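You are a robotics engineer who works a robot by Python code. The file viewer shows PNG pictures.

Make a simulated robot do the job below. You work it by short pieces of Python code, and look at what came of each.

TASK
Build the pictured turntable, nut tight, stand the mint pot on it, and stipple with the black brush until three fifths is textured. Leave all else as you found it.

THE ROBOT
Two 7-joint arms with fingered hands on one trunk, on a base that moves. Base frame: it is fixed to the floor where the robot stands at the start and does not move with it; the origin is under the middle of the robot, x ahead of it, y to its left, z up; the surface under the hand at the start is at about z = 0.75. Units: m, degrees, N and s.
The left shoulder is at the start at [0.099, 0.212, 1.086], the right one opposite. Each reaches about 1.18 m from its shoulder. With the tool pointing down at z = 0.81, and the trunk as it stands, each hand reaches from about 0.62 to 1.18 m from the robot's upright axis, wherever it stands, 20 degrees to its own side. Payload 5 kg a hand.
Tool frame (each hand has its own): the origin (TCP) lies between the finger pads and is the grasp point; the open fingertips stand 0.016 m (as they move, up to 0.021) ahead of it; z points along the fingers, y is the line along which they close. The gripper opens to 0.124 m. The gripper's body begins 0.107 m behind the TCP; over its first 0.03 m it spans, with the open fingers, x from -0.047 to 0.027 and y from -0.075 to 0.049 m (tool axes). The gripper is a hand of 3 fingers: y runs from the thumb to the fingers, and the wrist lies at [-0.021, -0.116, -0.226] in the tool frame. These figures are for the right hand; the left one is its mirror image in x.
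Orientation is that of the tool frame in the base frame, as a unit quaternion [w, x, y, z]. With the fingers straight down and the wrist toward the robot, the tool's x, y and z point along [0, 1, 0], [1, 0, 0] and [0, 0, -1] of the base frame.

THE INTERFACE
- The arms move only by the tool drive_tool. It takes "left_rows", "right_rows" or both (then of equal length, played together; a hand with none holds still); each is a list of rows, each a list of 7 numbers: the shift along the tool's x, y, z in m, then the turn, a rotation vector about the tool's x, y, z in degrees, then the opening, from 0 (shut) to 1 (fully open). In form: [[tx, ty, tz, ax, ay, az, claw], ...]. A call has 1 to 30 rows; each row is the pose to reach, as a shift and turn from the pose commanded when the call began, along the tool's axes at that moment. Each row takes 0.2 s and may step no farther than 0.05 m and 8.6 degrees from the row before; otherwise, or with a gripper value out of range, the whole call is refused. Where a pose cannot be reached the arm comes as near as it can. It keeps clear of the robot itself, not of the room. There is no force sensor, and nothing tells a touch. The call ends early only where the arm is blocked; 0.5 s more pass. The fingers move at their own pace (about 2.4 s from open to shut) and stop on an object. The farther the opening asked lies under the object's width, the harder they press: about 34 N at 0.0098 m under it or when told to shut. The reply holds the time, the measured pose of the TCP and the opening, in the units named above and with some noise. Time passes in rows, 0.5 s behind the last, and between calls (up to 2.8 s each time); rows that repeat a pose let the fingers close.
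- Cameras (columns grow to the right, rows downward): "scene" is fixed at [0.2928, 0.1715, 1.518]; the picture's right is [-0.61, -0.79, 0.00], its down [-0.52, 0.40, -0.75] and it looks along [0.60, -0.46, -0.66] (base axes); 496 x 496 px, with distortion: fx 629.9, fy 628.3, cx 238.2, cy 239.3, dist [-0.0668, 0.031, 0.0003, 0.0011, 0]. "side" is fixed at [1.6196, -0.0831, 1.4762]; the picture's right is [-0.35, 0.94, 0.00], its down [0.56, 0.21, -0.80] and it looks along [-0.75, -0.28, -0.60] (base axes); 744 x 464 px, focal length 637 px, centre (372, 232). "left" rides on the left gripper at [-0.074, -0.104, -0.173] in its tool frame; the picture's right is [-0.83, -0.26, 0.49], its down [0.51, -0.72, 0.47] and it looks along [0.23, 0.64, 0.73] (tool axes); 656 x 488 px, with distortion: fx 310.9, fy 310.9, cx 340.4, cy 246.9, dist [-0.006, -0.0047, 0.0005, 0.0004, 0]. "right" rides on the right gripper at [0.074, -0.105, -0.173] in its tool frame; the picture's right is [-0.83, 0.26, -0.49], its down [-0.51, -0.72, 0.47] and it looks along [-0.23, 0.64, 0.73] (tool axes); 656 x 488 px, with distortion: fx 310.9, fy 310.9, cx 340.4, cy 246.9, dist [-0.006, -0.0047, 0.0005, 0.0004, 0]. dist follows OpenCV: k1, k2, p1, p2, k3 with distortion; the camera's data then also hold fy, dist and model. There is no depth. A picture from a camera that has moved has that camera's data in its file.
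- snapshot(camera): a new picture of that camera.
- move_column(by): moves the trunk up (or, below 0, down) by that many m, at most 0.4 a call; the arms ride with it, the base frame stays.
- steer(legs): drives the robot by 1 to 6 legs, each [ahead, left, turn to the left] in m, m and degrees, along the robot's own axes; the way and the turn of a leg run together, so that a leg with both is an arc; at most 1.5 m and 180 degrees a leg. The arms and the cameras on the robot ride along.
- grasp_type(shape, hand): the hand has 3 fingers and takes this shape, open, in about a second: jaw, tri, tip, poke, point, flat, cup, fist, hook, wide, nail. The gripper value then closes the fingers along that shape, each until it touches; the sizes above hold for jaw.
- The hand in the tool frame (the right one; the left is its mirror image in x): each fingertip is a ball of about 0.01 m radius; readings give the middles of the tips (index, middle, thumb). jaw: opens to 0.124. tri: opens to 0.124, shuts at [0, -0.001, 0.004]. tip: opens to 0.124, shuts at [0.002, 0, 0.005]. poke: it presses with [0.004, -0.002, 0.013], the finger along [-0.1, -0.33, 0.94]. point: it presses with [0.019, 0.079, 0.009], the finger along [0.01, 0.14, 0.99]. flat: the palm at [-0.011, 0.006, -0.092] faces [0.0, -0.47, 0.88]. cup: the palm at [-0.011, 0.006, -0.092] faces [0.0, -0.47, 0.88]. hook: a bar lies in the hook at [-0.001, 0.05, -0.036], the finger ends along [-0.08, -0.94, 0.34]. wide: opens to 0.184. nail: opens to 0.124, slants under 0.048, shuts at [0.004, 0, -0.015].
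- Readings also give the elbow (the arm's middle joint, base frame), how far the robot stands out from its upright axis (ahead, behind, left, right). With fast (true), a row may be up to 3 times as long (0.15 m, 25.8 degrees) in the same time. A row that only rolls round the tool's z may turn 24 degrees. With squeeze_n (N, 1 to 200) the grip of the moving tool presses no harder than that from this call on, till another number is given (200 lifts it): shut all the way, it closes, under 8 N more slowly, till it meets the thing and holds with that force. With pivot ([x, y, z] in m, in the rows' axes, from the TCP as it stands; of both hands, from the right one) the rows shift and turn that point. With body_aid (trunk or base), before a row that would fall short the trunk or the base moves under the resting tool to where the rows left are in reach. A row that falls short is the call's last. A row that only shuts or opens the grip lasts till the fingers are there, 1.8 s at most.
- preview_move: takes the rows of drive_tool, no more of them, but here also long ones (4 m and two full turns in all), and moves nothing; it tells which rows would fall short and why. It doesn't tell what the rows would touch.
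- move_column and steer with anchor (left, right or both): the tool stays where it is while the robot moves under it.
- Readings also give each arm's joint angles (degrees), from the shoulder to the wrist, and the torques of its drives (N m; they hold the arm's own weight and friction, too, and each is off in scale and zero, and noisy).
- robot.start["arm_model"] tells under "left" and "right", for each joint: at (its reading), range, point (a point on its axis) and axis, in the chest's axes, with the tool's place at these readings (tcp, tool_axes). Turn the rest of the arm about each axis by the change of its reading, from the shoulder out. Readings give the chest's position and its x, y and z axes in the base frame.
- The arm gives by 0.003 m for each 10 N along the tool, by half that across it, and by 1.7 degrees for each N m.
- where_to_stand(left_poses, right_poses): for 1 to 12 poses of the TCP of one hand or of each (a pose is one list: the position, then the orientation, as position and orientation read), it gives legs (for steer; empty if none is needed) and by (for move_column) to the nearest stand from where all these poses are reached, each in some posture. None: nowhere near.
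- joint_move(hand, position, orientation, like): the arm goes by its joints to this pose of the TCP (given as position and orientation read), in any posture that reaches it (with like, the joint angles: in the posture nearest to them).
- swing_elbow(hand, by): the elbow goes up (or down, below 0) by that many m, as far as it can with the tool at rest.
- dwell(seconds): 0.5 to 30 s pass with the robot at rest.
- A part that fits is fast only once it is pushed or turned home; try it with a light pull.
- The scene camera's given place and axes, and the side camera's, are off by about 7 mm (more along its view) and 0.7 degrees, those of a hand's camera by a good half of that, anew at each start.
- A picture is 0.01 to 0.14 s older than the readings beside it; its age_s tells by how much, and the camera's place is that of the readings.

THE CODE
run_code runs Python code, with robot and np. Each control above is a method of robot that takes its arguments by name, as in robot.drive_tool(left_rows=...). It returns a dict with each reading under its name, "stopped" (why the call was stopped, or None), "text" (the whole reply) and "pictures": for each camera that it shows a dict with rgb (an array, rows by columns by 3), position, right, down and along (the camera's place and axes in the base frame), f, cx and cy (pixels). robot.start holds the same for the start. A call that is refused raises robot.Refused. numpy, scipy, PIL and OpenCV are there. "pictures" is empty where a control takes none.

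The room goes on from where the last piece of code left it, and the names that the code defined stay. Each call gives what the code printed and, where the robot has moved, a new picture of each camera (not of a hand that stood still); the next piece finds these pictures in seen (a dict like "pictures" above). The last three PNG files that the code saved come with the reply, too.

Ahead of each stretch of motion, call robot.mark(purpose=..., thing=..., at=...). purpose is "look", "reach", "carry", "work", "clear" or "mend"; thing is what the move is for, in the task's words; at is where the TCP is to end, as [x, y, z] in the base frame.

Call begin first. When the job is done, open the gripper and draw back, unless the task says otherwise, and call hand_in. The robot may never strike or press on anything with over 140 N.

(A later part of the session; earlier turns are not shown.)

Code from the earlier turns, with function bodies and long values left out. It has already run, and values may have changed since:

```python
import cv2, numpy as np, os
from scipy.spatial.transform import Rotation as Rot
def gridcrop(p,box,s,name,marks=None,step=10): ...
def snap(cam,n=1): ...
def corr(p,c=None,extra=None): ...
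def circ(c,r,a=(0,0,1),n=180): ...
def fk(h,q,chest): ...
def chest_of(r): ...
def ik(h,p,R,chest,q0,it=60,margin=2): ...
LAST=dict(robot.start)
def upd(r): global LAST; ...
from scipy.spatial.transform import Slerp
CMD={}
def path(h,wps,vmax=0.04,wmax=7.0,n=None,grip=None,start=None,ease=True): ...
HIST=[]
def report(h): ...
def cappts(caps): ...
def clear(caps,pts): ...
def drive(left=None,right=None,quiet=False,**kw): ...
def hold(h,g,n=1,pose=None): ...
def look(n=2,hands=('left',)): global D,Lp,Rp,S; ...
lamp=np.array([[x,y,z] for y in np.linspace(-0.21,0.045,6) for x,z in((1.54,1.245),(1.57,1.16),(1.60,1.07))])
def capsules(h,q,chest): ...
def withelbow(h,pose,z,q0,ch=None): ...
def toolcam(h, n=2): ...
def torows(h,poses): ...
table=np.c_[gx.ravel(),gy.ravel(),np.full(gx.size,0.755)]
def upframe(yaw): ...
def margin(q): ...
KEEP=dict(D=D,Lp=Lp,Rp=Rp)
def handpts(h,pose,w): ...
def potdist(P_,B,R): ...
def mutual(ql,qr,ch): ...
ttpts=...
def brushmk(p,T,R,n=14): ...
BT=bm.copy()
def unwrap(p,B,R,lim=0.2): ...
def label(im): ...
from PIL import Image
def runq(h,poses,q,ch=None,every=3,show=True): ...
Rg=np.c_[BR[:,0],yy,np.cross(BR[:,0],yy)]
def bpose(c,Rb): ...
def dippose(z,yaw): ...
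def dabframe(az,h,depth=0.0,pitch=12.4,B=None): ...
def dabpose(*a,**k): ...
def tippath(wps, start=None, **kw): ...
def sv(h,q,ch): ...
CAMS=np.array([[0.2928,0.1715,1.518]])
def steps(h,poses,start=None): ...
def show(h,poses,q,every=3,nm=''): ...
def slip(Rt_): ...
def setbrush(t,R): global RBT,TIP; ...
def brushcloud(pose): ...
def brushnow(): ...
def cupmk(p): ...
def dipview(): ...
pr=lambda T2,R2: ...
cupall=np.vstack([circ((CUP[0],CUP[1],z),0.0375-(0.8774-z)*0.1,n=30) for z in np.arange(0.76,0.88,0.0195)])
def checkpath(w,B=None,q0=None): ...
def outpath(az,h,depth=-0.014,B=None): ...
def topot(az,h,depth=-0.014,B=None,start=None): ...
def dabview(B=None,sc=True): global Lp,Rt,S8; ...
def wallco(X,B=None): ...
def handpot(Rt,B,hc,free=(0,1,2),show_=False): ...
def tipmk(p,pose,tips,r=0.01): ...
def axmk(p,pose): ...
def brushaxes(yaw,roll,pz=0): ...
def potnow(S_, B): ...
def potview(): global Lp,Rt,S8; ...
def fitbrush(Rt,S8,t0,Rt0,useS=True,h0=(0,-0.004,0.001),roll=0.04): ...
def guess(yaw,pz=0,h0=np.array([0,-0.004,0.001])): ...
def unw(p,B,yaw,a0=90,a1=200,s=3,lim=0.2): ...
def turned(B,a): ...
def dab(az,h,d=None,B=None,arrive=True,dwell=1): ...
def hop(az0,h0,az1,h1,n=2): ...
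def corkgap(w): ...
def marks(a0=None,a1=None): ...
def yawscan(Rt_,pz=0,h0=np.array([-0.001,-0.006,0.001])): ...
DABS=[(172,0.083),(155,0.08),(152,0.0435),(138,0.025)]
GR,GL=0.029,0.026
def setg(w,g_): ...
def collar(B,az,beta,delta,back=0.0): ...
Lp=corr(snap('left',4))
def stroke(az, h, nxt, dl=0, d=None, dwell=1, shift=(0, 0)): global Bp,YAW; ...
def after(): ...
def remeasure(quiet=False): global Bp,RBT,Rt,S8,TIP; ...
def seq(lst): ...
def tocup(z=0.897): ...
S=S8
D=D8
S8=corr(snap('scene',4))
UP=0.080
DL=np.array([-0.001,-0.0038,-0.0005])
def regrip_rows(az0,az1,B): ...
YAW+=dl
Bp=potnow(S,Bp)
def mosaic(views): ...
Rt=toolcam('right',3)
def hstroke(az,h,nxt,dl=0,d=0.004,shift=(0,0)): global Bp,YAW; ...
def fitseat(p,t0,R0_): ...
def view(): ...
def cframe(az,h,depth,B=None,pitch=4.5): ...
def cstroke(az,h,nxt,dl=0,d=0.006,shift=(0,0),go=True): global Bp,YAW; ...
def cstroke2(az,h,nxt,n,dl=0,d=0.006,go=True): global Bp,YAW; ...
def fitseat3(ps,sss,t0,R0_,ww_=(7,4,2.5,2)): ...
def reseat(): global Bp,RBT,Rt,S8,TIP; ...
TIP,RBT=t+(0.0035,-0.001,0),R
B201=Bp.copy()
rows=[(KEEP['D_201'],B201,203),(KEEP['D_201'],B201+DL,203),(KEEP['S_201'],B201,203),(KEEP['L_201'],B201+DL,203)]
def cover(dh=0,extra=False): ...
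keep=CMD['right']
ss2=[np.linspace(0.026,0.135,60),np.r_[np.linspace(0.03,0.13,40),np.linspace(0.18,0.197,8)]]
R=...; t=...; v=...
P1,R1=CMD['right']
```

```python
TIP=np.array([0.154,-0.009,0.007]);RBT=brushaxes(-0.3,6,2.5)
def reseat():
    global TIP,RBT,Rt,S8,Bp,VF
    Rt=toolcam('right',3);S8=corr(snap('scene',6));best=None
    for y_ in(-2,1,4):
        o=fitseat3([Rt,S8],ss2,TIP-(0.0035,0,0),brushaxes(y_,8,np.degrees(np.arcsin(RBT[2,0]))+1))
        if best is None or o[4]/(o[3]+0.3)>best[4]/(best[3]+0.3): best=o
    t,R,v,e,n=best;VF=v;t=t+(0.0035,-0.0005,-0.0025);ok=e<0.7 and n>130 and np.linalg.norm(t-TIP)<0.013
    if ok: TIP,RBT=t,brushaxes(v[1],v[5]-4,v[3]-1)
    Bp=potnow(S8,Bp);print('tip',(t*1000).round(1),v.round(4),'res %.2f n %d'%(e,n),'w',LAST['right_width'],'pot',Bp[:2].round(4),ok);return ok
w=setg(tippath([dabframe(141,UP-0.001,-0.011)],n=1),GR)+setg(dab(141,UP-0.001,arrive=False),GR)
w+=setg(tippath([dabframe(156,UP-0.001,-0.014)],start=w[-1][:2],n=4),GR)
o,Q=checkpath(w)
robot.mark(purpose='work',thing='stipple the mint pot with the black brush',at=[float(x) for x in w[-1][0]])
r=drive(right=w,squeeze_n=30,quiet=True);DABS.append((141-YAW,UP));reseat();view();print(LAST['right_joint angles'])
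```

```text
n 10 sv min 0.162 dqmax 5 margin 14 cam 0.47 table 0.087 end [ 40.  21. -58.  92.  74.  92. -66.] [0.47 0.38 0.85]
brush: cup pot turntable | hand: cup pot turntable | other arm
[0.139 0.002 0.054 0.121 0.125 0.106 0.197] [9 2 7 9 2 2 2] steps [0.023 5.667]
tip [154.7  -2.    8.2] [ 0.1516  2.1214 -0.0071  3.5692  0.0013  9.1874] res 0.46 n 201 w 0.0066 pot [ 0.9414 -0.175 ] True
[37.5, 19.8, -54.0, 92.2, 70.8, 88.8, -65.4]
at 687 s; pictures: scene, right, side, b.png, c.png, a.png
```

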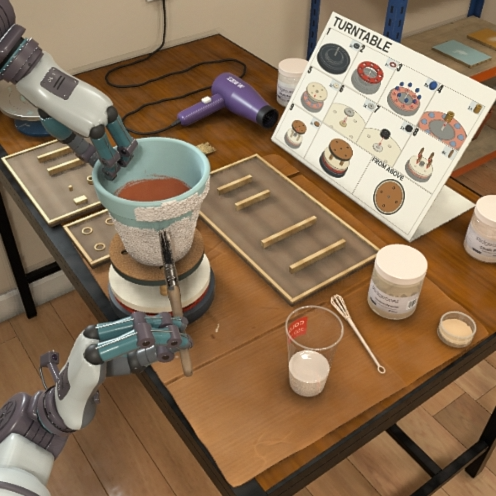

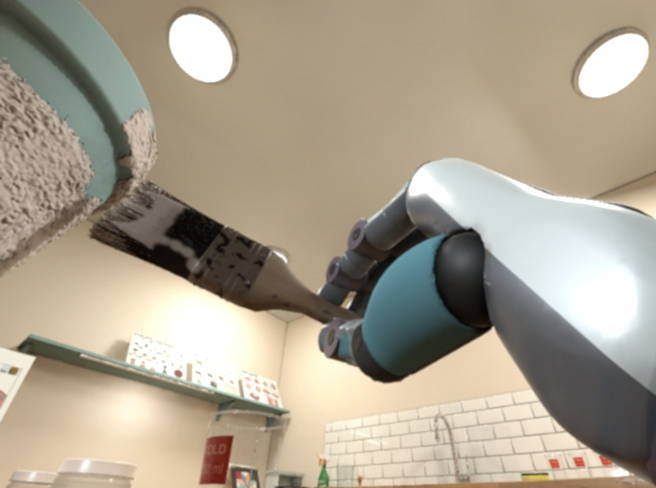

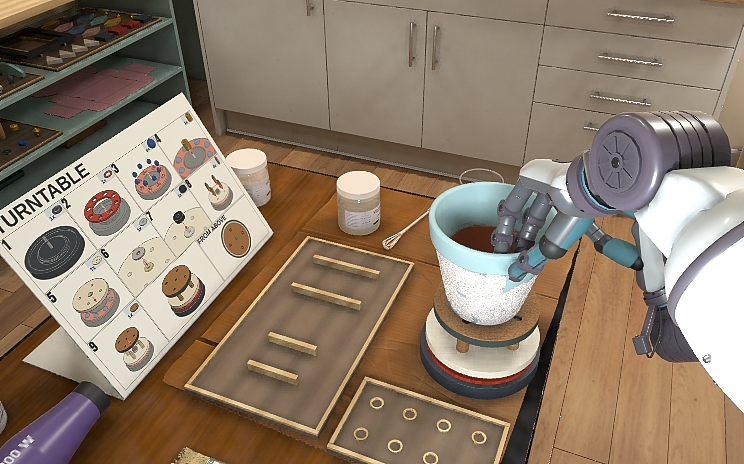

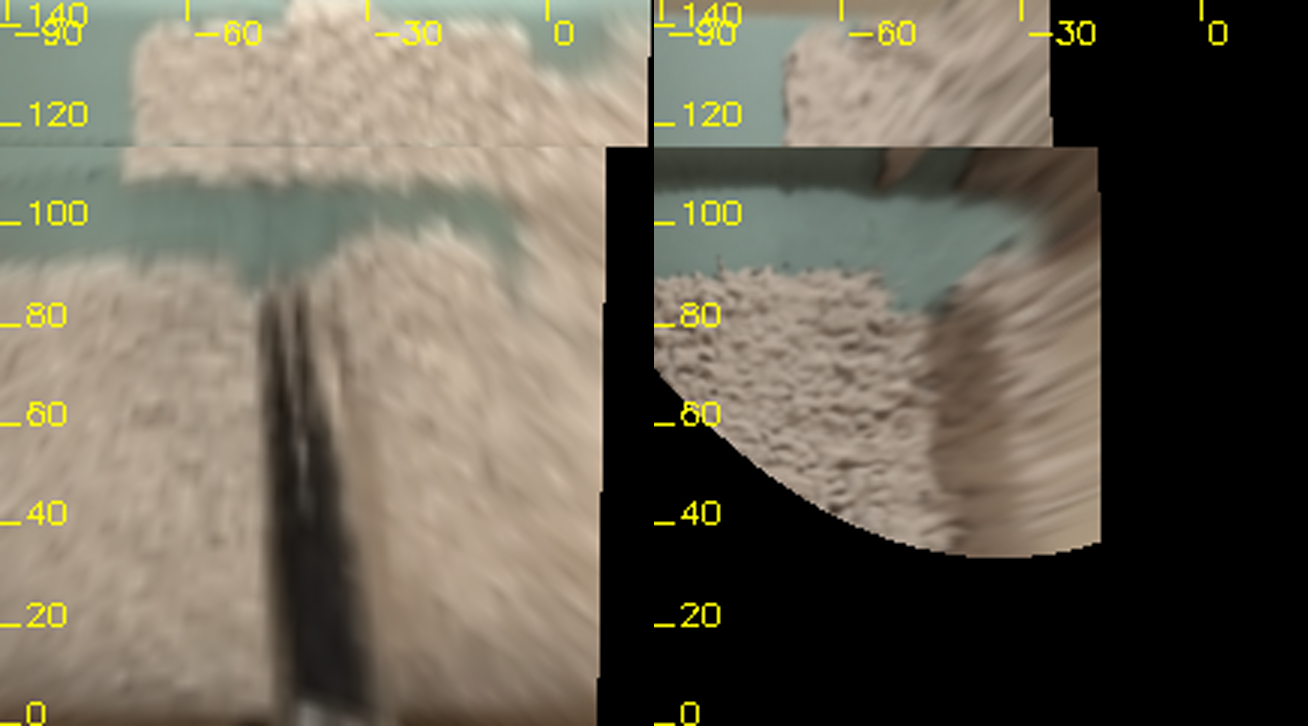

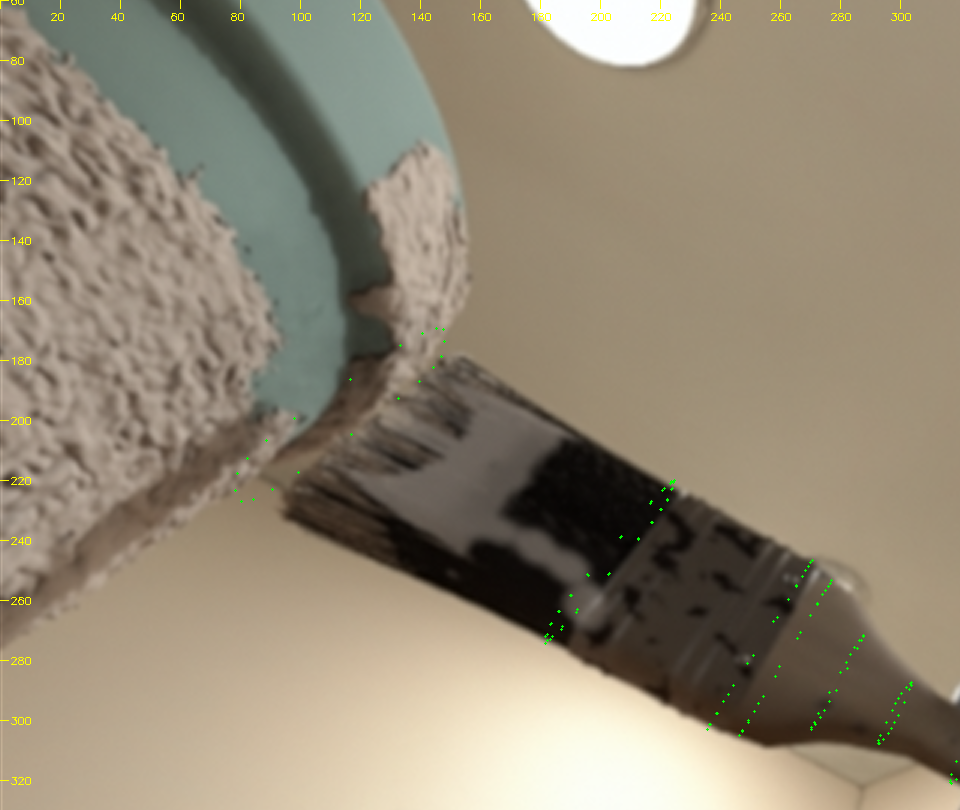

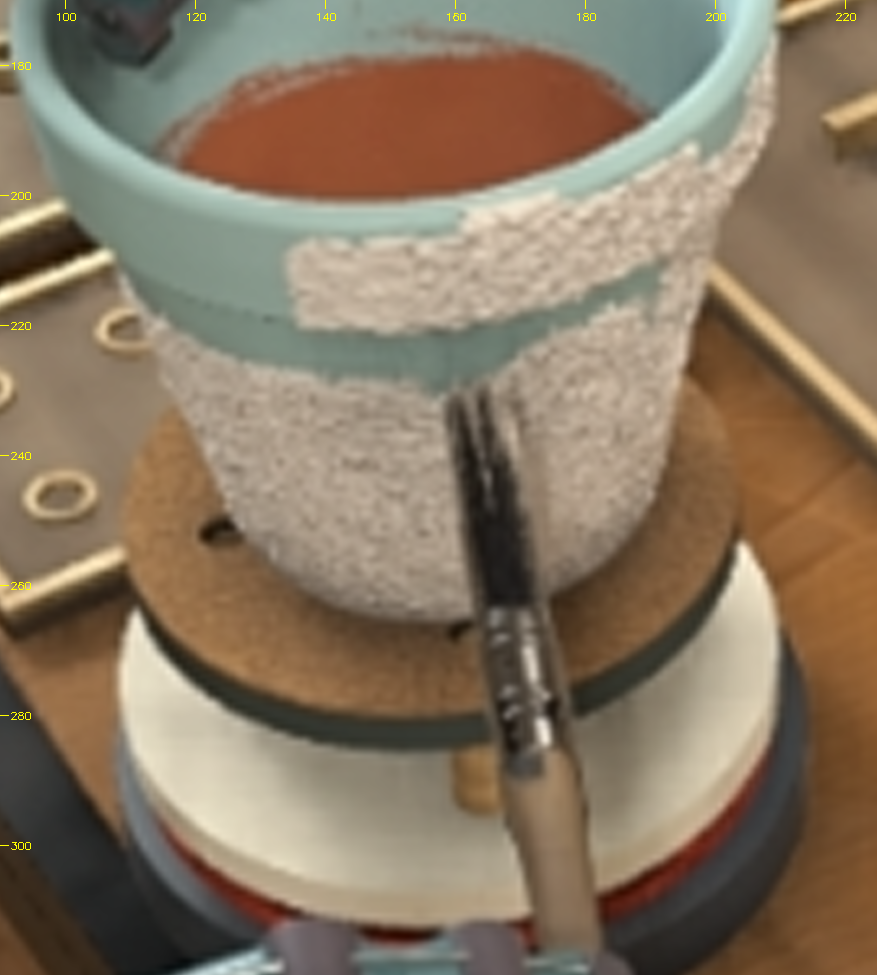

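```python
w=setg(tippath([dabframe(156,UP-0.002,-0.010)],n=1),GR)+setg(dab(156,UP-0.002,d=0.0075,arrive=False),GR)
w+=setg(tippath([dabframe(171,UP-0.002,-0.016)],start=w[-1][:2],n=4),GR)
o,Q=checkpath(w)
robot.mark(purpose='work',thing='stipple the mint pot with the black brush',at=[float(x) for x in w[-1][0]])
r=drive(right=w,squeeze_n=30,quiet=True);DABS.append((156-YAW,UP));reseat();view();print(LAST['right_joint angles'])
```

```text
n 10 sv min 0.147 dqmax 6 margin 28 cam 0.47 table 0.050 end [ 42.  27. -56.  91.  75.  78. -52.] [0.43 0.37 0.87]
brush: cup pot turntable | hand: cup pot turntable | other arm
[0.073 0.    0.052 0.063 0.121 0.11  0.205] [9 2 8 9 2 2 2] steps [0.023 5.667]
tip [153.9  -0.3  12.3] [ 0.1509  2.081  -0.0053  4.3038  0.0034  7.7494] res 0.45 n 188 w 0.0068 pot [ 0.9415 -0.1751] True
[42.3, 27.5, -55.9, 90.8, 75.0, 78.1, -51.6]
at 690 s; pictures: scene, right, side, b.png, c.png, a.png
```

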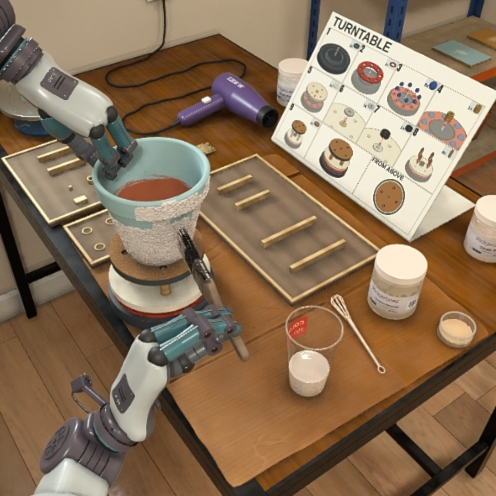

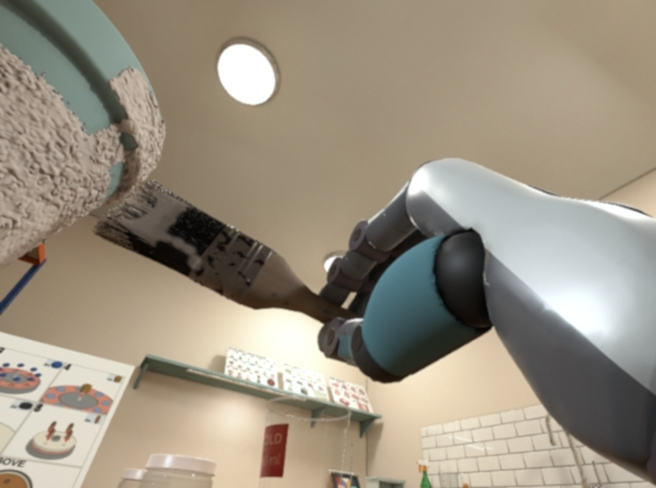

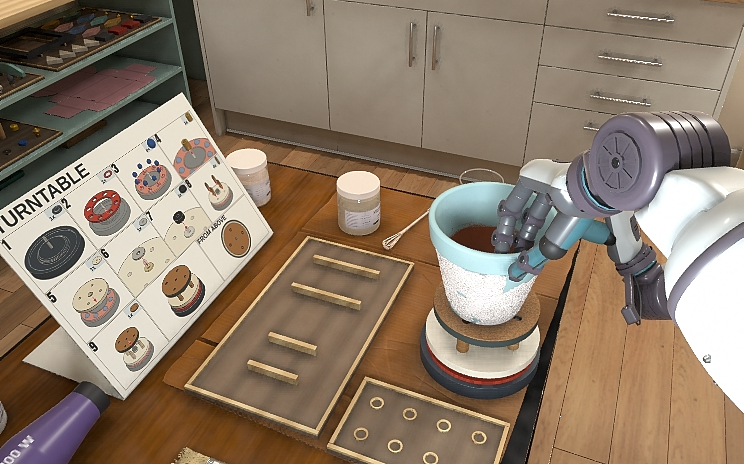

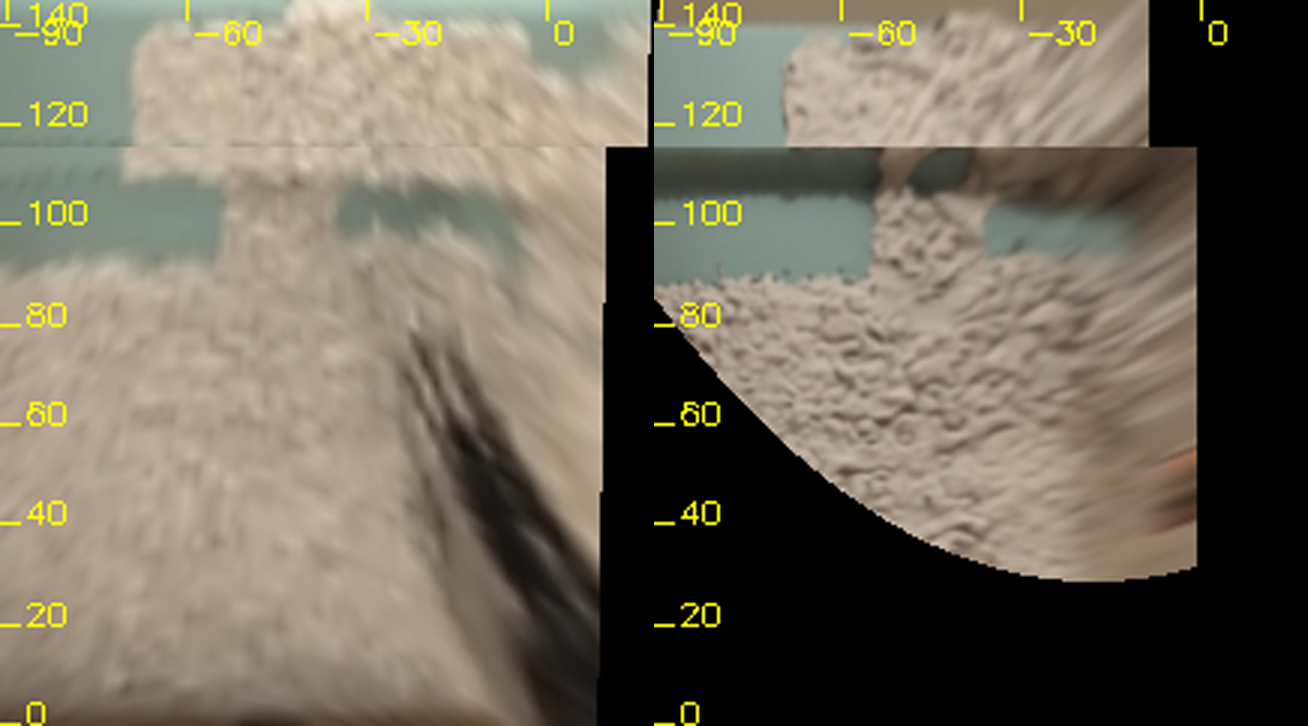

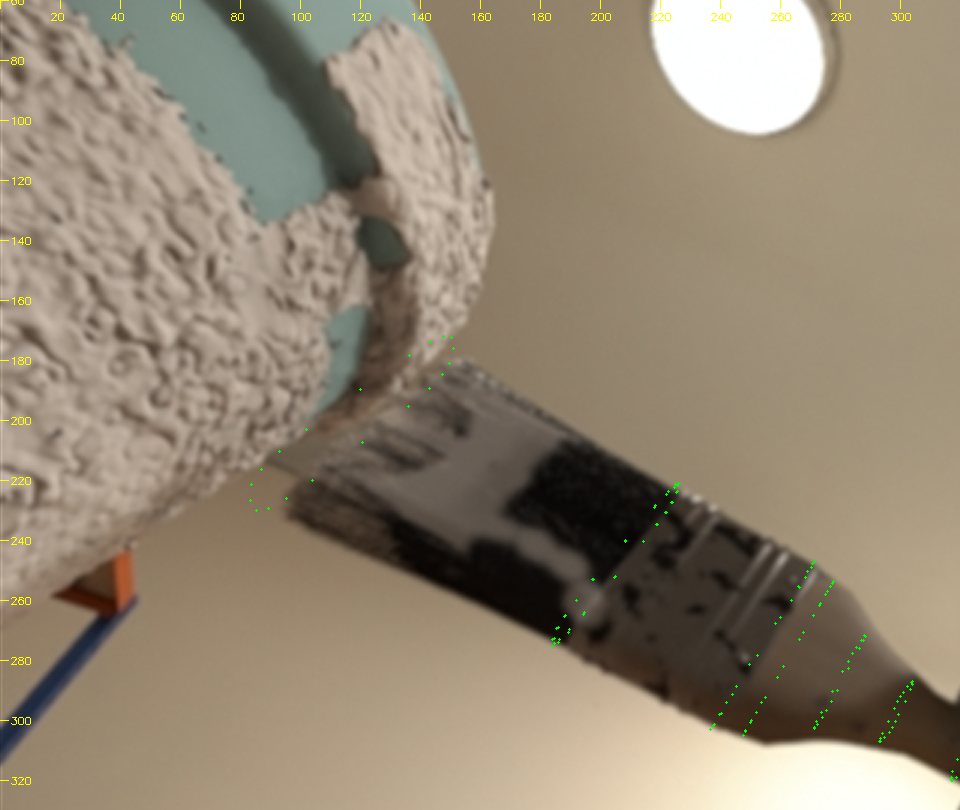

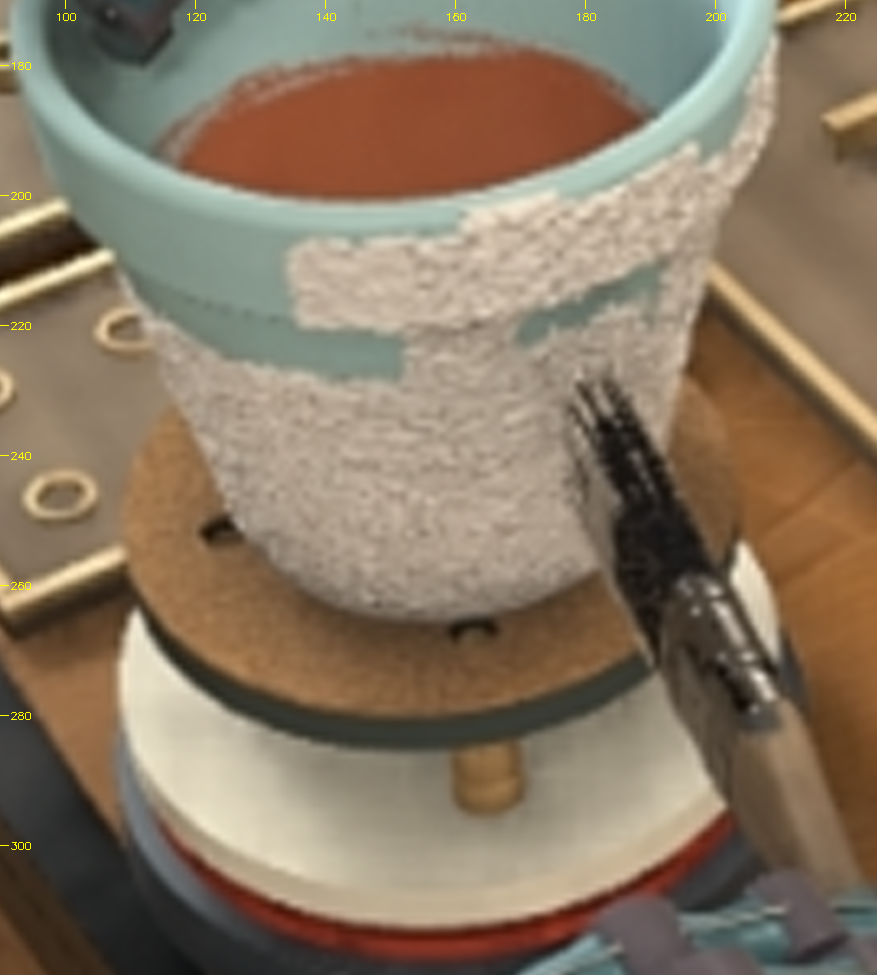

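```python
KEEP['S_end']=S8;ch=chest_of(LAST);q0=np.array(LAST['right_joint angles'],float);ql=np.array(LAST['left_joint angles'],float)
Cc=np.array([0.6594,-0.2452]);ax=Rg[:,0]
print('tip-to-centre',(BT[:2]-Cc)@ax[:2],'side',(BT[:2]-Cc)@Rg[:2,1])
BT2=BT-ax*0.006;BT2[:2]-=Rg[:2,1]*((BT[:2]-Cc)@Rg[:2,1])
Ph,Rh=bpose(BT2+(0,0,0.035),Rg);print(Ph,Rh.round(3))
for z in(0.95,1.0,1.05,1.1,1.15,1.2,1.25):
    q=withelbow('right',(Ph,Rh),z,[76,19,-19,61,60,-88,-50]);print(z,q.round(),fk('right',q,ch)[2][3].round(2),'sv %.3f'%sv('right',q,ch),ik('right',Ph,Rh,ch,q)[1].round(4))
jar=np.vstack([circ(np.array([0.70,-0.468,z]),0.04,n=16) for z in(0.78,0.82,0.846)])
def audit(w,Q):
    o=[]
    for p,q in zip(w,Q):
        C=brushcloud(p);caps=capsules('right',q,ch);A_,ra=cappts(caps)
        o.append([np.linalg.norm(C[:,None]-cupall[None],axis=2).min(),potdist(C,Bp,np.eye(3)).min(),np.linalg.norm(C[:,None]-ttpts[None],axis=2).min(),clear(caps,cupall),(potdist(A_,Bp,np.eye(3))-ra).min(),clear(caps,ttpts),mutual(ql,q,ch),clear(caps,table),clear(caps,CAMS),clear(caps,jar),sv('right',q,ch)])
    return np.array(o)
qe=withelbow('right',(Ph,Rh),1.03,[76,19,-19,61,60,-88,-50])
Q=[q0+(qe-q0)*s for s in np.linspace(0,1,15)];w=[fk('right',q,ch)[:2] for q in Q];o=audit(w,Q)
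for p,q,x in zip(w,Q,o): print(q.round(),p[0].round(2),(p[0]+p[1]@TIP).round(2),x.round(2))
```

```text
tip-to-centre 0.09671613293467218 side -0.008093551510535058
[ 0.6349 -0.304   0.9219] [[ 0.426  0.899  0.104]
 [ 0.899 -0.433  0.057]
 [ 0.096  0.069 -0.993]]
0.95 [ 76.   5.   8.  57.  38. -99. -62.] [0.57 0.14 1.02] sv 0.123 0.0
1.0 [ 76.   5.   8.  57.  38. -99. -62.] [0.57 0.14 1.02] sv 0.123 0.0
1.05 [ 78.  21. -24.  57.  69. -85. -52.] [0.46 0.15 1.05] sv 0.114 0.0
1.1 [ 85.  29. -47.  57.  89. -74. -50.] [0.41 0.15 1.1 ] sv 0.107 0.0
1.15 [ 93.  34. -67.  57. 104. -65. -51.] [0.38 0.14 1.15] sv 0.102 0.0002
1.2 [101.  35. -86.  57. 120. -58. -54.] [0.37 0.13 1.2 ] sv 0.098 0.0
1.25 [ 110.   35. -105.   57.  137.  -52.  -60.] [0.38 0.12 1.25] sv 0.096 0.0
[ 42.  28. -56.  91.  75.  78. -52.] [ 0.71 -0.14  0.91] [ 0.86 -0.17  0.94] [0.07 0.02 0.06 0.06 0.15 0.13 0.24 0.05 0.47 0.27 0.15]
[ 45.  27. -53.  88.  74.  66. -52.] [ 0.72 -0.19  0.92] [ 0.88 -0.21  0.93] [0.03 0.   0.04 0.03 0.12 0.1  0.21 0.03 0.46 0.22 0.13]
[ 47.  26. -50.  86.  72.  54. -52.] [ 0.74 -0.24  0.92] [ 0.89 -0.24  0.92] [0.03 0.01 0.03 0.02 0.1  0.08 0.19 0.02 0.46 0.18 0.12]
[ 50.  25. -46.  83.  71.  42. -52.] [ 0.75 -0.28  0.93] [ 0.9  -0.28  0.9 ] [0.04 0.04 0.03 0.03 0.09 0.08 0.18 0.03 0.46 0.15 0.1 ]
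[ 52.  24. -43.  81.  70.  30. -53.] [ 0.75 -0.32  0.92] [ 0.9  -0.3   0.88] [0.07 0.07 0.05 0.02 0.09 0.08 0.19 0.04 0.46 0.11 0.08]
[ 54.  23. -40.  79.  69.  18. -53.] [ 0.75 -0.35  0.92] [ 0.89 -0.32  0.87] [ 0.09  0.09  0.07 -0.    0.1   0.09  0.2   0.05  0.45  0.08  0.06]
[ 57.  22. -37.  76.  67.   6. -53.] [ 0.74 -0.37  0.91] [ 0.88 -0.33  0.85] [ 0.11  0.11  0.08 -0.    0.12  0.11  0.22  0.08  0.45  0.06  0.04]
[ 59.  21. -34.  74.  66.  -6. -53.] [ 0.73 -0.39  0.91] [ 0.86 -0.34  0.84] [0.12 0.12 0.09 0.01 0.14 0.14 0.24 0.1  0.45 0.04 0.03]
[ 62.  20. -30.  71.  65. -19. -54.] [ 0.72 -0.4   0.9 ] [ 0.84 -0.33  0.83] [0.11 0.13 0.1  0.03 0.16 0.16 0.25 0.1  0.44 0.03 0.04]
[ 64.  19. -27.  69.  63. -31. -54.] [ 0.71 -0.4   0.89] [ 0.82 -0.32  0.83] [0.1  0.14 0.11 0.05 0.17 0.2  0.27 0.1  0.44 0.04 0.07]
[ 66.  18. -24.  66.  62. -43. -54.] [ 0.69 -0.4   0.89] [ 0.8  -0.3   0.83] [0.08 0.13 0.11 0.06 0.19 0.22 0.27 0.1  0.43 0.04 0.09]
[ 69.  17. -21.  64.  61. -55. -54.] [ 0.68 -0.38  0.89] [ 0.78 -0.27  0.84] [0.05 0.13 0.11 0.06 0.2  0.24 0.27 0.11 0.42 0.04 0.11]
[ 71.  17. -18.  62.  60. -67. -54.] [ 0.66 -0.36  0.9 ] [ 0.75 -0.24  0.86] [0.01 0.13 0.11 0.05 0.21 0.23 0.27 0.11 0.42 0.06 0.12]
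[ 74.  16. -14.  59.  58. -79. -55.] [ 0.65 -0.34  0.91] [ 0.73 -0.2   0.89] [0.01 0.14 0.13 0.03 0.21 0.23 0.27 0.13 0.41 0.08 0.12]
[ 76.  15. -11.  57.  57. -91. -55.] [ 0.63 -0.3   0.92] [ 0.7  -0.16  0.92] [0.04 0.15 0.16 0.04 0.21 0.23 0.27 0.15 0.41 0.12 0.12]
at 690 s; pictures: none, as the robot has not moved
```

```python
import time
T0,Rb0=brushnow();Tend=BT2+(0,0,0.03)
sl=Slerp([0,1],Rot.from_matrix([Rb0,Rg]));print('turn',np.degrees(Rot.from_matrix(Rg@Rb0.T).magnitude()))
def mk(x):
    c1=T0-Rb0[:,0]*0.025+(0,0,0.012)
    R1_=(Rot.from_rotvec(np.radians(x[3:6])*0.25)*sl(0.1)).as_matrix();Rm=(Rot.from_rotvec(np.radians(x[3:6]))*sl(0.5)).as_matrix()
    R3=(Rot.from_rotvec(np.radians(x[3:6])*0.25)*sl(0.9)).as_matrix()
    return setg(tippath([(c1,R1_),(x[:3],Rm),(Tend+(0.006,-0.003,0.018),R3),(Tend,Rg)],vmax=0.035,wmax=7.0),GR)
def evalp(x,full=False):
    w=mk(x);Q=runq('right',w,q0,show=False);s=np.array([sv('right',q,ch) for q in Q]);dq=np.abs(np.diff(np.vstack([q0]+Q),axis=0)).max()
    return w,Q,s.min(),dq,min(margin(q) for q in Q),steps('right',w)
t0_=time.time();res=[]
for rx in(-30,-15,0,15,30):
  for ry in(-30,-15,0,15,30,45):
    for rz in(-20,0,20):
        x=np.array([0.79,-0.19,0.95,rx,ry,rz]);w,Q,s,dq,m,st=evalp(x);res.append((s,dq,m,len(w),rx,ry,rz,st[0],*Q[-1].round()))
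res=np.array(sorted(res,key=lambda r:-r[0]));np.set_printoptions(linewidth=200,suppress=True);print(res[:22].round(3),time.time()-t0_);print(res[(res[:,4:7]==0).all(1)].round(3))
```

```text
turn 118.80298976189623
[[   0.113   29.369    2.      23.      30.      30.     -20.       0.02    48.      21.     -35.      94.     162.      43.    -170.   ]
 [   0.112   22.272    2.      25.      30.      45.     -20.       0.022   48.      21.     -35.      94.     162.      43.    -170.   ]
 [   0.11    31.309    2.      23.      15.      30.     -20.       0.02    48.      21.     -35.      94.     162.      43.    -170.   ]
 [   0.109   26.644    2.      24.      15.      45.     -20.       0.022   48.      21.     -35.      94.     162.      43.    -170.   ]
 [   0.107   12.794    2.      24.       0.      45.     -20.       0.023   48.      21.     -35.      94.     162.      43.    -170.   ]
 [   0.1      9.8      2.      23.     -30.     -30.      20.       0.024  125.      25.    -145.      56.       3.      46.      98.   ]
 [   0.1     10.905    2.      23.     -15.     -30.      20.       0.021  125.      25.    -145.      56.       3.      46.      98.   ]
 [   0.099    8.95     2.      22.     -30.     -15.      20.       0.023  125.      25.    -145.      56.       3.      46.      98.   ]
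 [   0.098   89.292    2.      23.     -15.      30.     -20.       0.025  119.      30.    -129.      56.     162.     -47.     -71.   ]
 [   0.098   68.685    2.      25.     -15.      45.     -20.       0.024  119.      30.    -129.      56.     162.     -47.     -71.   ]
 [   0.098   85.522    2.      22.       0.      30.     -20.       0.023  119.      30.    -129.      56.     162.     -47.     -71.   ]
 [   0.098   68.689    2.      21.      15.      15.     -20.       0.021  119.      30.    -129.      56.     162.     -47.     -71.   ]
 [   0.097   49.086    2.      26.     -30.      45.     -20.       0.024  119.      30.    -129.      56.     162.     -47.     -71.   ]
 [   0.097   36.149    2.      22.      30.      15.     -20.       0.018  119.      30.    -129.      56.     162.     -47.     -71.   ]
 [   0.096   78.064    2.      21.       0.      15.     -20.       0.023  119.      30.    -129.      56.     162.     -47.     -71.   ]
 [   0.096   41.253    2.      21.      30.      15.       0.       0.017  119.      31.    -127.      56.     160.     -47.     -71.   ]
 [   0.096   74.203    2.      22.      30.       0.     -20.       0.016  118.      31.    -125.      56.     157.     -47.     -69.   ]
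 [   0.096   11.59     2.      21.     -15.     -15.      20.       0.022  125.      25.    -145.      56.       3.      46.      98.   ]
 [   0.095   34.205    2.      24.     -30.      30.     -20.       0.026  119.      30.    -129.      56.     162.     -47.     -71.   ]
 [   0.094   71.168    2.      21.      30.      30.       0.       0.023  116.      32.    -121.      56.     154.     -48.     -67.   ]
 [   0.094   72.471    2.      23.      15.      45.       0.       0.026  118.      31.    -124.      56.     157.     -48.     -69.   ]
 [   0.092   13.341    2.      22.       0.     -30.      20.       0.02   125.      25.    -145.      56.       3.      46.      98.   ]] 27.820032358169556
[[   0.06    14.462    2.      19.       0.       0.       0.       0.022  119.      30.    -128.      56.     161.     -47.     -71.   ]]
at 690 s; pictures: none, as the robot has not moved
```

```python
from scipy.optimize import minimize
from scipy.interpolate import CubicSpline
Ph,Rh=bpose(Tend,Rg);qe=withelbow('right',(Ph,Rh),1.025,[76,19,-19,61,60,-88,-50]);print(qe.round())
cups=cupall[::max(1,len(cupall)//150)];sN=np.linspace(0,1,21)
def bez(x,s):
    c=[q0,x[:7],x[7:14],x[14:21],qe];from math import comb
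    return sum(comb(4,k)*(s**k*(1-s)**(4-k))[:,None]*c[k] for k in range(5))
def cost(x,verb=False):
    Q=bez(x,sN);Ps=[];Rs=[];pen=0;svs=[]
    for i,q in enumerate(Q):
        t,R,pts,axs=fk('right',q,ch);Ps.append(t);Rs.append(R);s=np.linalg.svd(np.r_[np.cross(axs,t-pts).T,0.3*axs.T])[1][-1];svs.append(s)
        pen+=300*max(0,0.085-s)**2*10
        Bq=t+R@TIP-np.outer([0,0.05,0.1,0.15,0.2],R@RBT[:,0])
        need=np.interp(i,[0,4],[0.012,0.06]);pen+=2000*max(0,need-potdist(Bq[:2],Bp,np.eye(3)).min())**2
        Hq=np.vstack([Bq,t-R[:,2]*0.06,t-R[:,2]*0.12]);d=np.hypot(np.maximum(0,np.hypot(*(Hq[:,:2]-Cc).T)-0.0375),np.maximum(0,Hq[:,2]-0.8774))
        pen+=2000*(np.maximum(0,np.interp(i,[0,2,16,20],[0.06,0.075,0.075,0.038])-d)**2).sum()
        pen+=2000*max(0,0.90-Bq[0,2])**2
    Ps=np.array(Ps);Rs=np.array(Rs);Ts=Ps+Rs@TIP;RR=Rot.from_matrix(Rs);da=(RR[:-1].inv()*RR[1:]).magnitude()
    L=lambda X:(np.diff(X,axis=0)**2).sum()*20
    c=L(Ps)+L(Ts)+(da**2).sum()*20*0.03+(np.radians(np.diff(Q,axis=0))**2).sum()*20*0.005
    if verb: print('TCP %.2f tip %.2f rot %.0f sv %.3f pen %.3f'%(np.linalg.norm(np.diff(Ps,axis=0),axis=1).sum(),np.linalg.norm(np.diff(Ts,axis=0),axis=1).sum(),np.degrees(da.sum()),min(svs),pen))
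    return c+pen
x0=np.r_[[35,20,-35,105,40,50,-55],[45,20,-20,105,5,-10,-60],[65,20,-15,80,25,-60,-60]].astype(float)
t0_=time.time();s=minimize(lambda y:cost(y*50),x0/50,method='L-BFGS-B',options=dict(maxiter=60));xb=s.x*50;cost(xb,True);print(time.time()-t0_)
Q=bez(xb,np.linspace(0,1,15));w=[fk('right',q,ch)[:2] for q in Q];o=audit(w,Q)
for p,q,x in zip(w,Q,o): print(q.round(),p[0].round(2),(p[0]+p[1]@TIP).round(2),x.round(2))
```

```text
[ 76.  13.  -8.  56.  54. -92. -56.]
TCP 0.40 tip 0.41 rot 132 sv 0.085 pen 0.022
38.99439358711243
[ 42.  28. -56.  91.  75.  78. -52.] [ 0.71 -0.14  0.91] [ 0.86 -0.17  0.94] [0.07 0.02 0.06 0.06 0.15 0.13 0.24 0.05 0.47 0.27 0.15]
[ 38.  18. -40.  95.  65.  62. -49.] [ 0.74 -0.16  0.99] [ 0.89 -0.18  1.03] [0.11 0.   0.14 0.1  0.1  0.1  0.18 0.08 0.47 0.27 0.13]
[ 34.  13. -28.  99.  57.  47. -47.] [ 0.72 -0.18  1.04] [ 0.88 -0.19  1.07] [0.14 0.03 0.18 0.12 0.1  0.12 0.17 0.1  0.47 0.28 0.12]
[ 31.  10. -18. 103.  51.  33. -45.] [ 0.69 -0.19  1.05] [ 0.85 -0.2   1.07] [0.15 0.04 0.18 0.12 0.12 0.15 0.2  0.13 0.47 0.27 0.11]
[ 30.   9. -11. 106.  47.  19. -43.] [ 0.67 -0.19  1.05] [ 0.82 -0.21  1.05] [0.15 0.04 0.17 0.12 0.16 0.18 0.23 0.15 0.47 0.27 0.1 ]
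[ 29.   9.  -6. 109.  44.   5. -42.] [ 0.65 -0.2   1.04] [ 0.8  -0.21  1.03] [0.14 0.06 0.16 0.12 0.19 0.22 0.25 0.16 0.47 0.27 0.09]
[ 30.  11.  -3. 111.  43.  -9. -41.] [ 0.64 -0.21  1.04] [ 0.79 -0.2   1.  ] [0.12 0.07 0.15 0.11 0.2  0.25 0.27 0.18 0.47 0.27 0.08]
[ 33.  13.  -1. 112.  43. -22. -40.] [ 0.63 -0.21  1.03] [ 0.78 -0.19  0.98] [0.11 0.07 0.14 0.1  0.2  0.27 0.27 0.2  0.47 0.27 0.09]
[ 36.  15.  -1. 112.  43. -35. -40.] [ 0.64 -0.22  1.02] [ 0.77 -0.17  0.96] [0.1  0.08 0.13 0.1  0.2  0.27 0.27 0.21 0.47 0.26 0.1 ]
[ 41.  17.  -2. 110.  45. -48. -40.] [ 0.64 -0.23  1.01] [ 0.76 -0.16  0.95] [0.09 0.08 0.13 0.09 0.19 0.26 0.26 0.21 0.45 0.25 0.11]
[ 47.  18.  -3. 105.  47. -59. -41.] [ 0.64 -0.24  1.  ] [ 0.75 -0.15  0.93] [0.08 0.1  0.13 0.09 0.19 0.25 0.26 0.21 0.44 0.23 0.13]
[ 54.  19.  -5.  99.  49. -70. -43.] [ 0.63 -0.25  0.99] [ 0.74 -0.15  0.93] [0.07 0.11 0.14 0.08 0.19 0.24 0.27 0.2  0.43 0.2  0.15]
[ 61.  18.  -7.  88.  51. -79. -46.] [ 0.63 -0.27  0.97] [ 0.72 -0.15  0.93] [0.06 0.13 0.15 0.07 0.2  0.24 0.27 0.19 0.43 0.18 0.17]
[ 68.  16.  -8.  75.  53. -87. -50.] [ 0.63 -0.29  0.95] [ 0.7  -0.16  0.93] [0.05 0.14 0.16 0.06 0.21 0.24 0.27 0.17 0.43 0.15 0.16]
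[ 76.  13.  -8.  56.  54. -92. -56.] [ 0.63 -0.3   0.92] [ 0.7  -0.16  0.92] [0.03 0.15 0.16 0.03 0.21 0.22 0.27 0.14 0.41 0.11 0.12]
at 690 s; pictures: none, as the robot has not moved
```

```python
def tp(q): t,R=fk('right',np.array(q,float),ch)[:2];return t+R@TIP,R@RBT
Qb=bez(xb,np.linspace(0,1,15))
W2=tp(Qb[3]);W3=tp(Qb[6]);W4=tp(Qb[10])
c1=T0-Rb0[:,0]*0.03+(0,0,0.02)
best=[]
for dz in(0,-0.03,-0.05):
    wps=[(c1,(Slerp([0,1],Rot.from_matrix([Rb0,W2[1]]))(0.15)).as_matrix()),(W2[0]+(-0.045,0,-0.05+dz),W2[1]),(W3[0]+(-0.01,0.005,dz),W3[1]),(W4[0]+(0,0,0.015+dz*0.3),W4[1]),(Tend,Rg)]
    w=setg(tippath(wps,vmax=0.03,wmax=7.0),GR);Q=runq('right',w,q0,show=False);o=audit(w,Q);best.append(w)
    print(dz,len(w),steps('right',w),'dq',np.abs(np.diff(np.vstack([q0]+Q),axis=0)).max().round(),o.min(0).round(3));print(np.array(Q).round()[3::4],Q[-1].round())
    print(robot.preview_move(right_rows=torows('right',w))['text'].split('\n')[0])
```

```text
0 23 [0.033 6.627] dq 24.0 [0.032 0.023 0.06  0.032 0.155 0.133 0.245 0.054 0.062 0.115 0.072]
[[  46.   36.  -53.   98.   81.   69.  -52.]
 [  50.   49.  -50.  110.  103.   45.  -69.]
 [  68.   59.  -61.  113.  146.   27.  -99.]
 [ 128.   53. -127.  104.  162.   14.  -84.]
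 [ 127.   39. -132.   78.  162.  -23.  -73.]] [ 119.   30. -129.   56.  162.  -47.  -71.]
every row is in reach
-0.03 22 [0.034 6.714] dq 26.0 [0.032 0.022 0.061 0.032 0.155 0.133 0.245 0.055 0.066 0.115 0.071]
[[  47.   37.  -54.   95.   81.   67.  -49.]
 [  51.   51.  -51.  109.  106.   41.  -71.]
 [  73.   60.  -67.  111.  153.   24. -103.]
 [ 129.   50. -130.   98.  162.    6.  -80.]
 [ 124.   36. -130.   69.  162.  -33.  -72.]] [ 119.   30. -129.   56.  162.  -47.  -71.]
every row is in reach
-0.05 22 [0.034 6.615] dq 26.0 [0.032 0.022 0.061 0.029 0.154 0.133 0.245 0.051 0.068 0.115 0.069]
[[  47.   37.  -54.   94.   80.   66.  -49.]
 [  51.   51.  -52.  108.  105.   41.  -70.]
 [  74.   60.  -68.  110.  153.   23. -103.]
 [ 128.   50. -130.   98.  162.    6.  -80.]
 [ 124.   36. -130.   69.  162.  -33.  -72.]] [ 119.   30. -129.   56.  162.  -47.  -71.]
every row is in reach
at 690 s; pictures: scene, side
```

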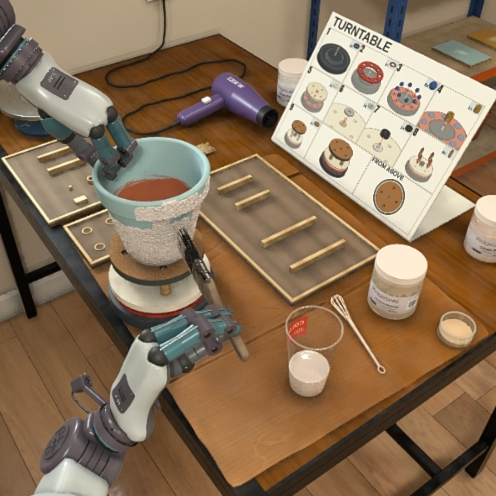

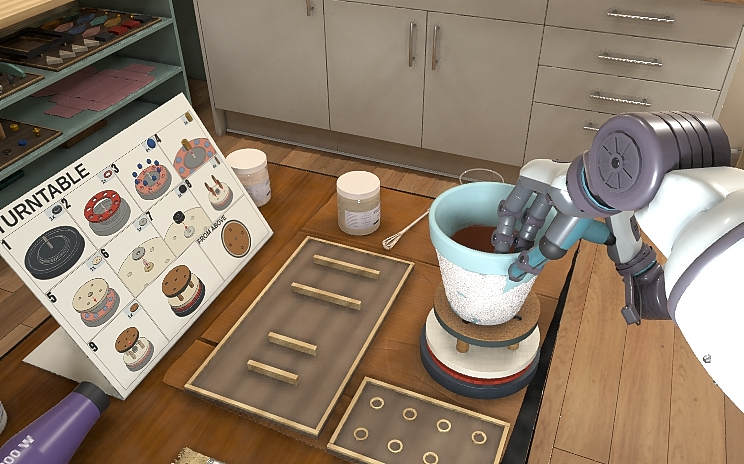

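```python
print(LAST['right_elbow'])
for ez in(0.85,0.83,0.815,0.805):
    qs=withelbow('right',CMD['right'],ez,q0);print('start',ez,qs.round(),fk('right',qs,ch)[2][3].round(2),audit([CMD['right']],[qs]).round(3)[0])
    for w in best[:2]:
        Q=runq('right',w,qs,show=False);o=audit(w,Q)
        print('   dq',np.abs(np.diff(np.vstack([qs]+Q),axis=0)).max().round(),o.min(0).round(3),Q[-1].round(),[(int(x[4]),int(x[5])) for x in Q[::3]])
```

```text
[0.4275, 0.3753, 0.8744]
start 0.85 [ 37.  23. -47.  91.  68.  72. -50.] [0.45 0.41 0.85] [0.071 0.016 0.054 0.063 0.145 0.124 0.236 0.05  0.468 0.272 0.141]
   dq 29.0 [0.032 0.023 0.06  0.032 0.155 0.133 0.245 0.054 0.062 0.115 0.069] [ 119.   30. -129.   56.  162.  -47.  -71.] [(68, 71), (74, 61), (90, 42), (124, 28), (162, 23), (161, 13), (162, -13), (162, -43)]
   dq 26.0 [0.032 0.022 0.061 0.032 0.155 0.133 0.245 0.055 0.066 0.115 0.064] [ 119.   30. -129.   56.  162.  -47.  -71.] [(68, 71), (74, 60), (92, 38), (130, 25), (162, 22), (161, 6), (162, -22), (162, -46)]
start 0.83 [ 32.  19. -38.  91.  60.  65. -46.] [0.49 0.44 0.83] [0.071 0.016 0.054 0.063 0.145 0.124 0.236 0.05  0.468 0.272 0.136]
   dq 28.0 [0.032 0.023 0.06  0.032 0.155 0.133 0.245 0.054 0.062 0.115 0.051] [ 119.   30. -129.   56.  162.  -47.  -71.] [(60, 64), (66, 54), (83, 32), (129, 22), (162, 23), (161, 13), (162, -13), (162, -43)]
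   dq 28.0 [0.032 0.022 0.061 0.032 0.155 0.133 0.245 0.055 0.066 0.115 0.044] [ 119.   30. -129.   56.  162.  -47.  -71.] [(60, 64), (66, 53), (85, 28), (135, 21), (162, 22), (161, 6), (162, -22), (162, -46)]
start 0.815 [ 28.  13. -30.  91.  52.  60. -42.] [0.53 0.46 0.82] [0.071 0.016 0.054 0.063 0.145 0.124 0.236 0.05  0.468 0.272 0.134]
   dq 24.0 [0.032 0.023 0.06  0.032 0.155 0.133 0.245 0.054 0.412 0.115 0.025] [ 76.  13.  -8.  56.  54. -92. -56.] [(52, 58), (57, 47), (71, 21), (55, -29), (44, -52), (44, -69), (50, -82), (53, -91)]
   dq 24.0 [0.032 0.022 0.061 0.032 0.155 0.133 0.245 0.055 0.411 0.115 0.027] [ 76.  13.  -8.  56.  54. -92. -56.] [(52, 58), (57, 46), (72, 16), (54, -34), (44, -56), (46, -73), (52, -85), (54, -92)]
start 0.805 [ 25.   6. -21.  91.  40.  53. -35.] [0.58 0.49 0.81] [0.071 0.016 0.054 0.063 0.145 0.124 0.236 0.05  0.468 0.272 0.135]
   dq 12.0 [0.032 0.023 0.06  0.032 0.155 0.133 0.245 0.054 0.396 0.115 0.072] [ 77.  18. -18.  56.  64. -87. -53.] [(40, 52), (44, 40), (50, 13), (48, -21), (44, -44), (48, -61), (58, -75), (63, -86)]
   dq 12.0 [0.032 0.022 0.061 0.032 0.155 0.133 0.245 0.055 0.391 0.115 0.073] [ 77.  19. -21.  56.  66. -86. -53.] [(40, 52), (44, 39), (50, 9), (47, -23), (45, -46), (53, -63), (62, -77), (66, -86)]
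at 690 s; pictures: none, as the robot has not moved
```

```python
robot.mark(purpose='carry',thing='the black brush, back onto the paste cup',at=[float(x) for x in best[1][-1][0]])
r=upd(robot.swing_elbow(hand='right',by=-0.075));print([l for l in r['text'].split('\n') if l.split(':')[0] not in robot.start]);report('right');print(LAST['right_joint angles'])
ch=chest_of(LAST);q0=np.array(LAST['right_joint angles'],float)
Pl,Rl=CMD['left'];Rz=lambda a:Rot.from_euler('z',a,degrees=True).as_matrix()
wl=hold('left',0.34,3)+setg(path('left',[(Pl+(0,0,0.05),Rl),(Pl+(0.05,0.02,0.10),Rz(-12)@Rl),(np.array([1.16,-0.03,1.10]),Rz(-35)@Rl)],vmax=0.025),0.34)
Ql=show('left',wl,np.array(LAST['left_joint angles'],float));print(len(wl),'xmax',max(fk('left',q,ch)[2][3][0] for q in Ql))
print([round(float((potdist(handpts('left',x[:2],0.031)[0],Bp+DL,np.eye(3))-handpts('left',x[:2],0.031)[1]).min()),3) for x in wl[2:]])
print('lamp',min(clear(capsules('left',q,ch),lamp) for q in Ql))
for w in best[:2]:
    Q=runq('right',w,q0,show=False);o=audit(w,Q);n=len(Ql)
    print('   dq',np.abs(np.diff(np.vstack([q0]+Q),axis=0)).max().round(),o.min(0).round(3),Q[-1].round(),[(int(x[4]),int(x[5])) for x in Q[::3]],min(mutual(Ql[min(i,n-1)],q,ch) for i,q in enumerate(Q)))
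    N=len(w);print(robot.preview_move(right_rows=torows('right',w),left_rows=torows('left',(wl+[wl[-1]]*N)[:N]))['text'].split('\n')[0])
```

```text
[]
right: cmd [ 0.7085 -0.1361  0.9108] meas-cmd mm [-0.2 -1.   1.6] rot [ 0.2 -0.3  0. ] w 0.0069 elbow [0.6  0.5  0.81]
[23.8, 3.6, -18.1, 90.8, 35.8, 51.3, -31.7]
 n 16 sv min 0.121 dqmax 8 margin 8 cam 0.79 table 0.218 end [ 78.  74. -45. 110. -63.  70. 107.] [1.49 0.39 1.21]
    q5/q6 [(-114, 56), (-113, 56), (-104, 60), (-86, 62), (-72, 66), (-63, 70)]
16 xmax 1.4938174454770223
[0.012, 0.012, 0.015, 0.03, 0.048, 0.06, 0.072, 0.081, 0.095, 0.11, 0.126, 0.143, 0.159, 0.165]
lamp 0.10264352001238221
   dq 11.0 [0.032 0.023 0.06  0.032 0.155 0.133 0.245 0.054 0.387 0.115 0.083] [ 78.  20. -23.  56.  68. -85. -52.] [(35, 50), (39, 38), (44, 12), (43, -18), (43, -41), (50, -57), (61, -71), (67, -83)] 0.2476889042911877
every row is in reach
   dq 11.0 [0.032 0.022 0.061 0.032 0.155 0.133 0.245 0.055 0.383 0.115 0.083] [ 78.  21. -26.  56.  71. -84. -52.] [(35, 50), (39, 38), (43, 8), (43, -20), (45, -43), (55, -59), (66, -73), (70, -83)] 0.24765396002076898
every row is in reach
at 693 s; pictures: scene, side
```

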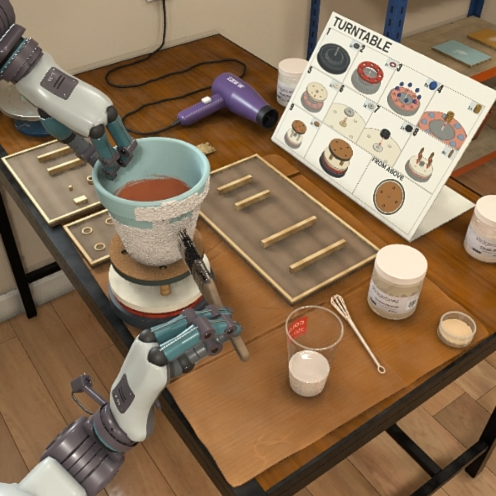

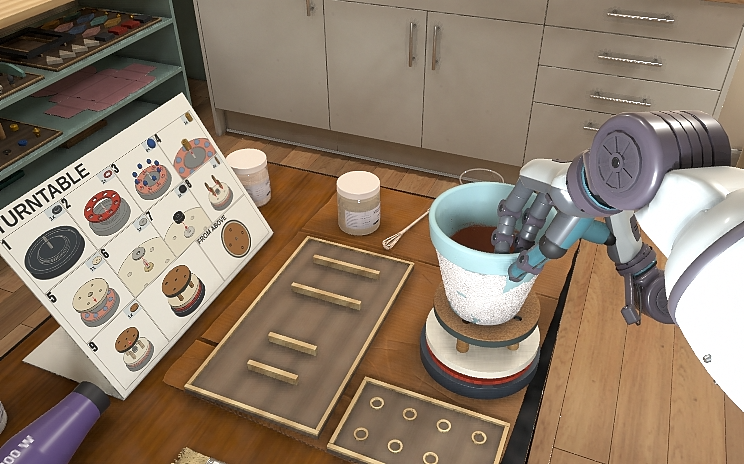

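```python
wl=hold('left',0.34,3)+setg(path('left',[(Pl+(0,0,0.05),Rl),(Pl+(0.035,0.03,0.095),Rz(-10)@Rl),(np.array([1.11,0.01,1.09]),Rz(-30)@Rl)],vmax=0.022),0.34)
Ql=show('left',wl,np.array(LAST['left_joint angles'],float));lm=min(clear(capsules('left',q,ch),lamp) for q in Ql);print('lamp',lm,len(wl))
w=best[1];N=len(w);wl=(wl+[wl[-1]]*N)[:N]
pv=robot.preview_move(right_rows=torows('right',w),left_rows=torows('left',wl))['text'];print(pv.split('\n')[0])
if lm>0.08 and 'every row is in reach' in pv:
    robot.mark(purpose='carry',thing='the black brush, back onto the paste cup',at=[float(x) for x in w[-1][0]])
    r=drive(left=wl,right=w,squeeze_n=30);print(LAST['right_joint angles'],LAST['left_joint angles'])
    look(6,());Rt=toolcam('right',3);T,R=brushnow()
    gridcrop(S,(240,270,400,410),6,'a.png',np.vstack([brushmk(S,T,R),cupmk(S)]),step=20)
    gridcrop(D,(420,110,560,230),7,'b.png',np.vstack([brushmk(D,T,R),cupmk(D)]),step=20)
    gridcrop(Rt,(60,140,420,420),3.3,'c.png',np.vstack([brushmk(Rt,T,R),cupmk(Rt)]),step=20)
```

```text
n 17 sv min 0.121 dqmax 6 margin 7 cam 0.79 table 0.218 end [ 76.  77. -46. 121. -69.  61. 119.] [1.5  0.41 1.22]
    q5/q6 [(-114, 56), (-113, 56), (-106, 60), (-92, 61), (-80, 61), (-70, 61)]
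lamp 0.12431323387987761 17
every row is in reach
left: cmd [1.11 0.01 1.09] meas-cmd mm [-0.6  2.6 -0.4] rot [-0.2 -0.1 -0.1] w 0.0399 elbow [1.5  0.41 1.22]
right: cmd [ 0.6349 -0.304   0.9169] meas-cmd mm [-1.6  1.3 -0.2] rot [-0.2 -0.1  0.1] w 0.0071 elbow [0.47 0.15 1.05]
[77.3, 19.8, -21.7, 56.5, 67.0, -85.9, -52.9] [75.9, 76.7, -46.1, 121.0, -69.4, 61.2, 118.8]
at 698 s; pictures: scene, right, left, side, a.png, b.png, c.png
```

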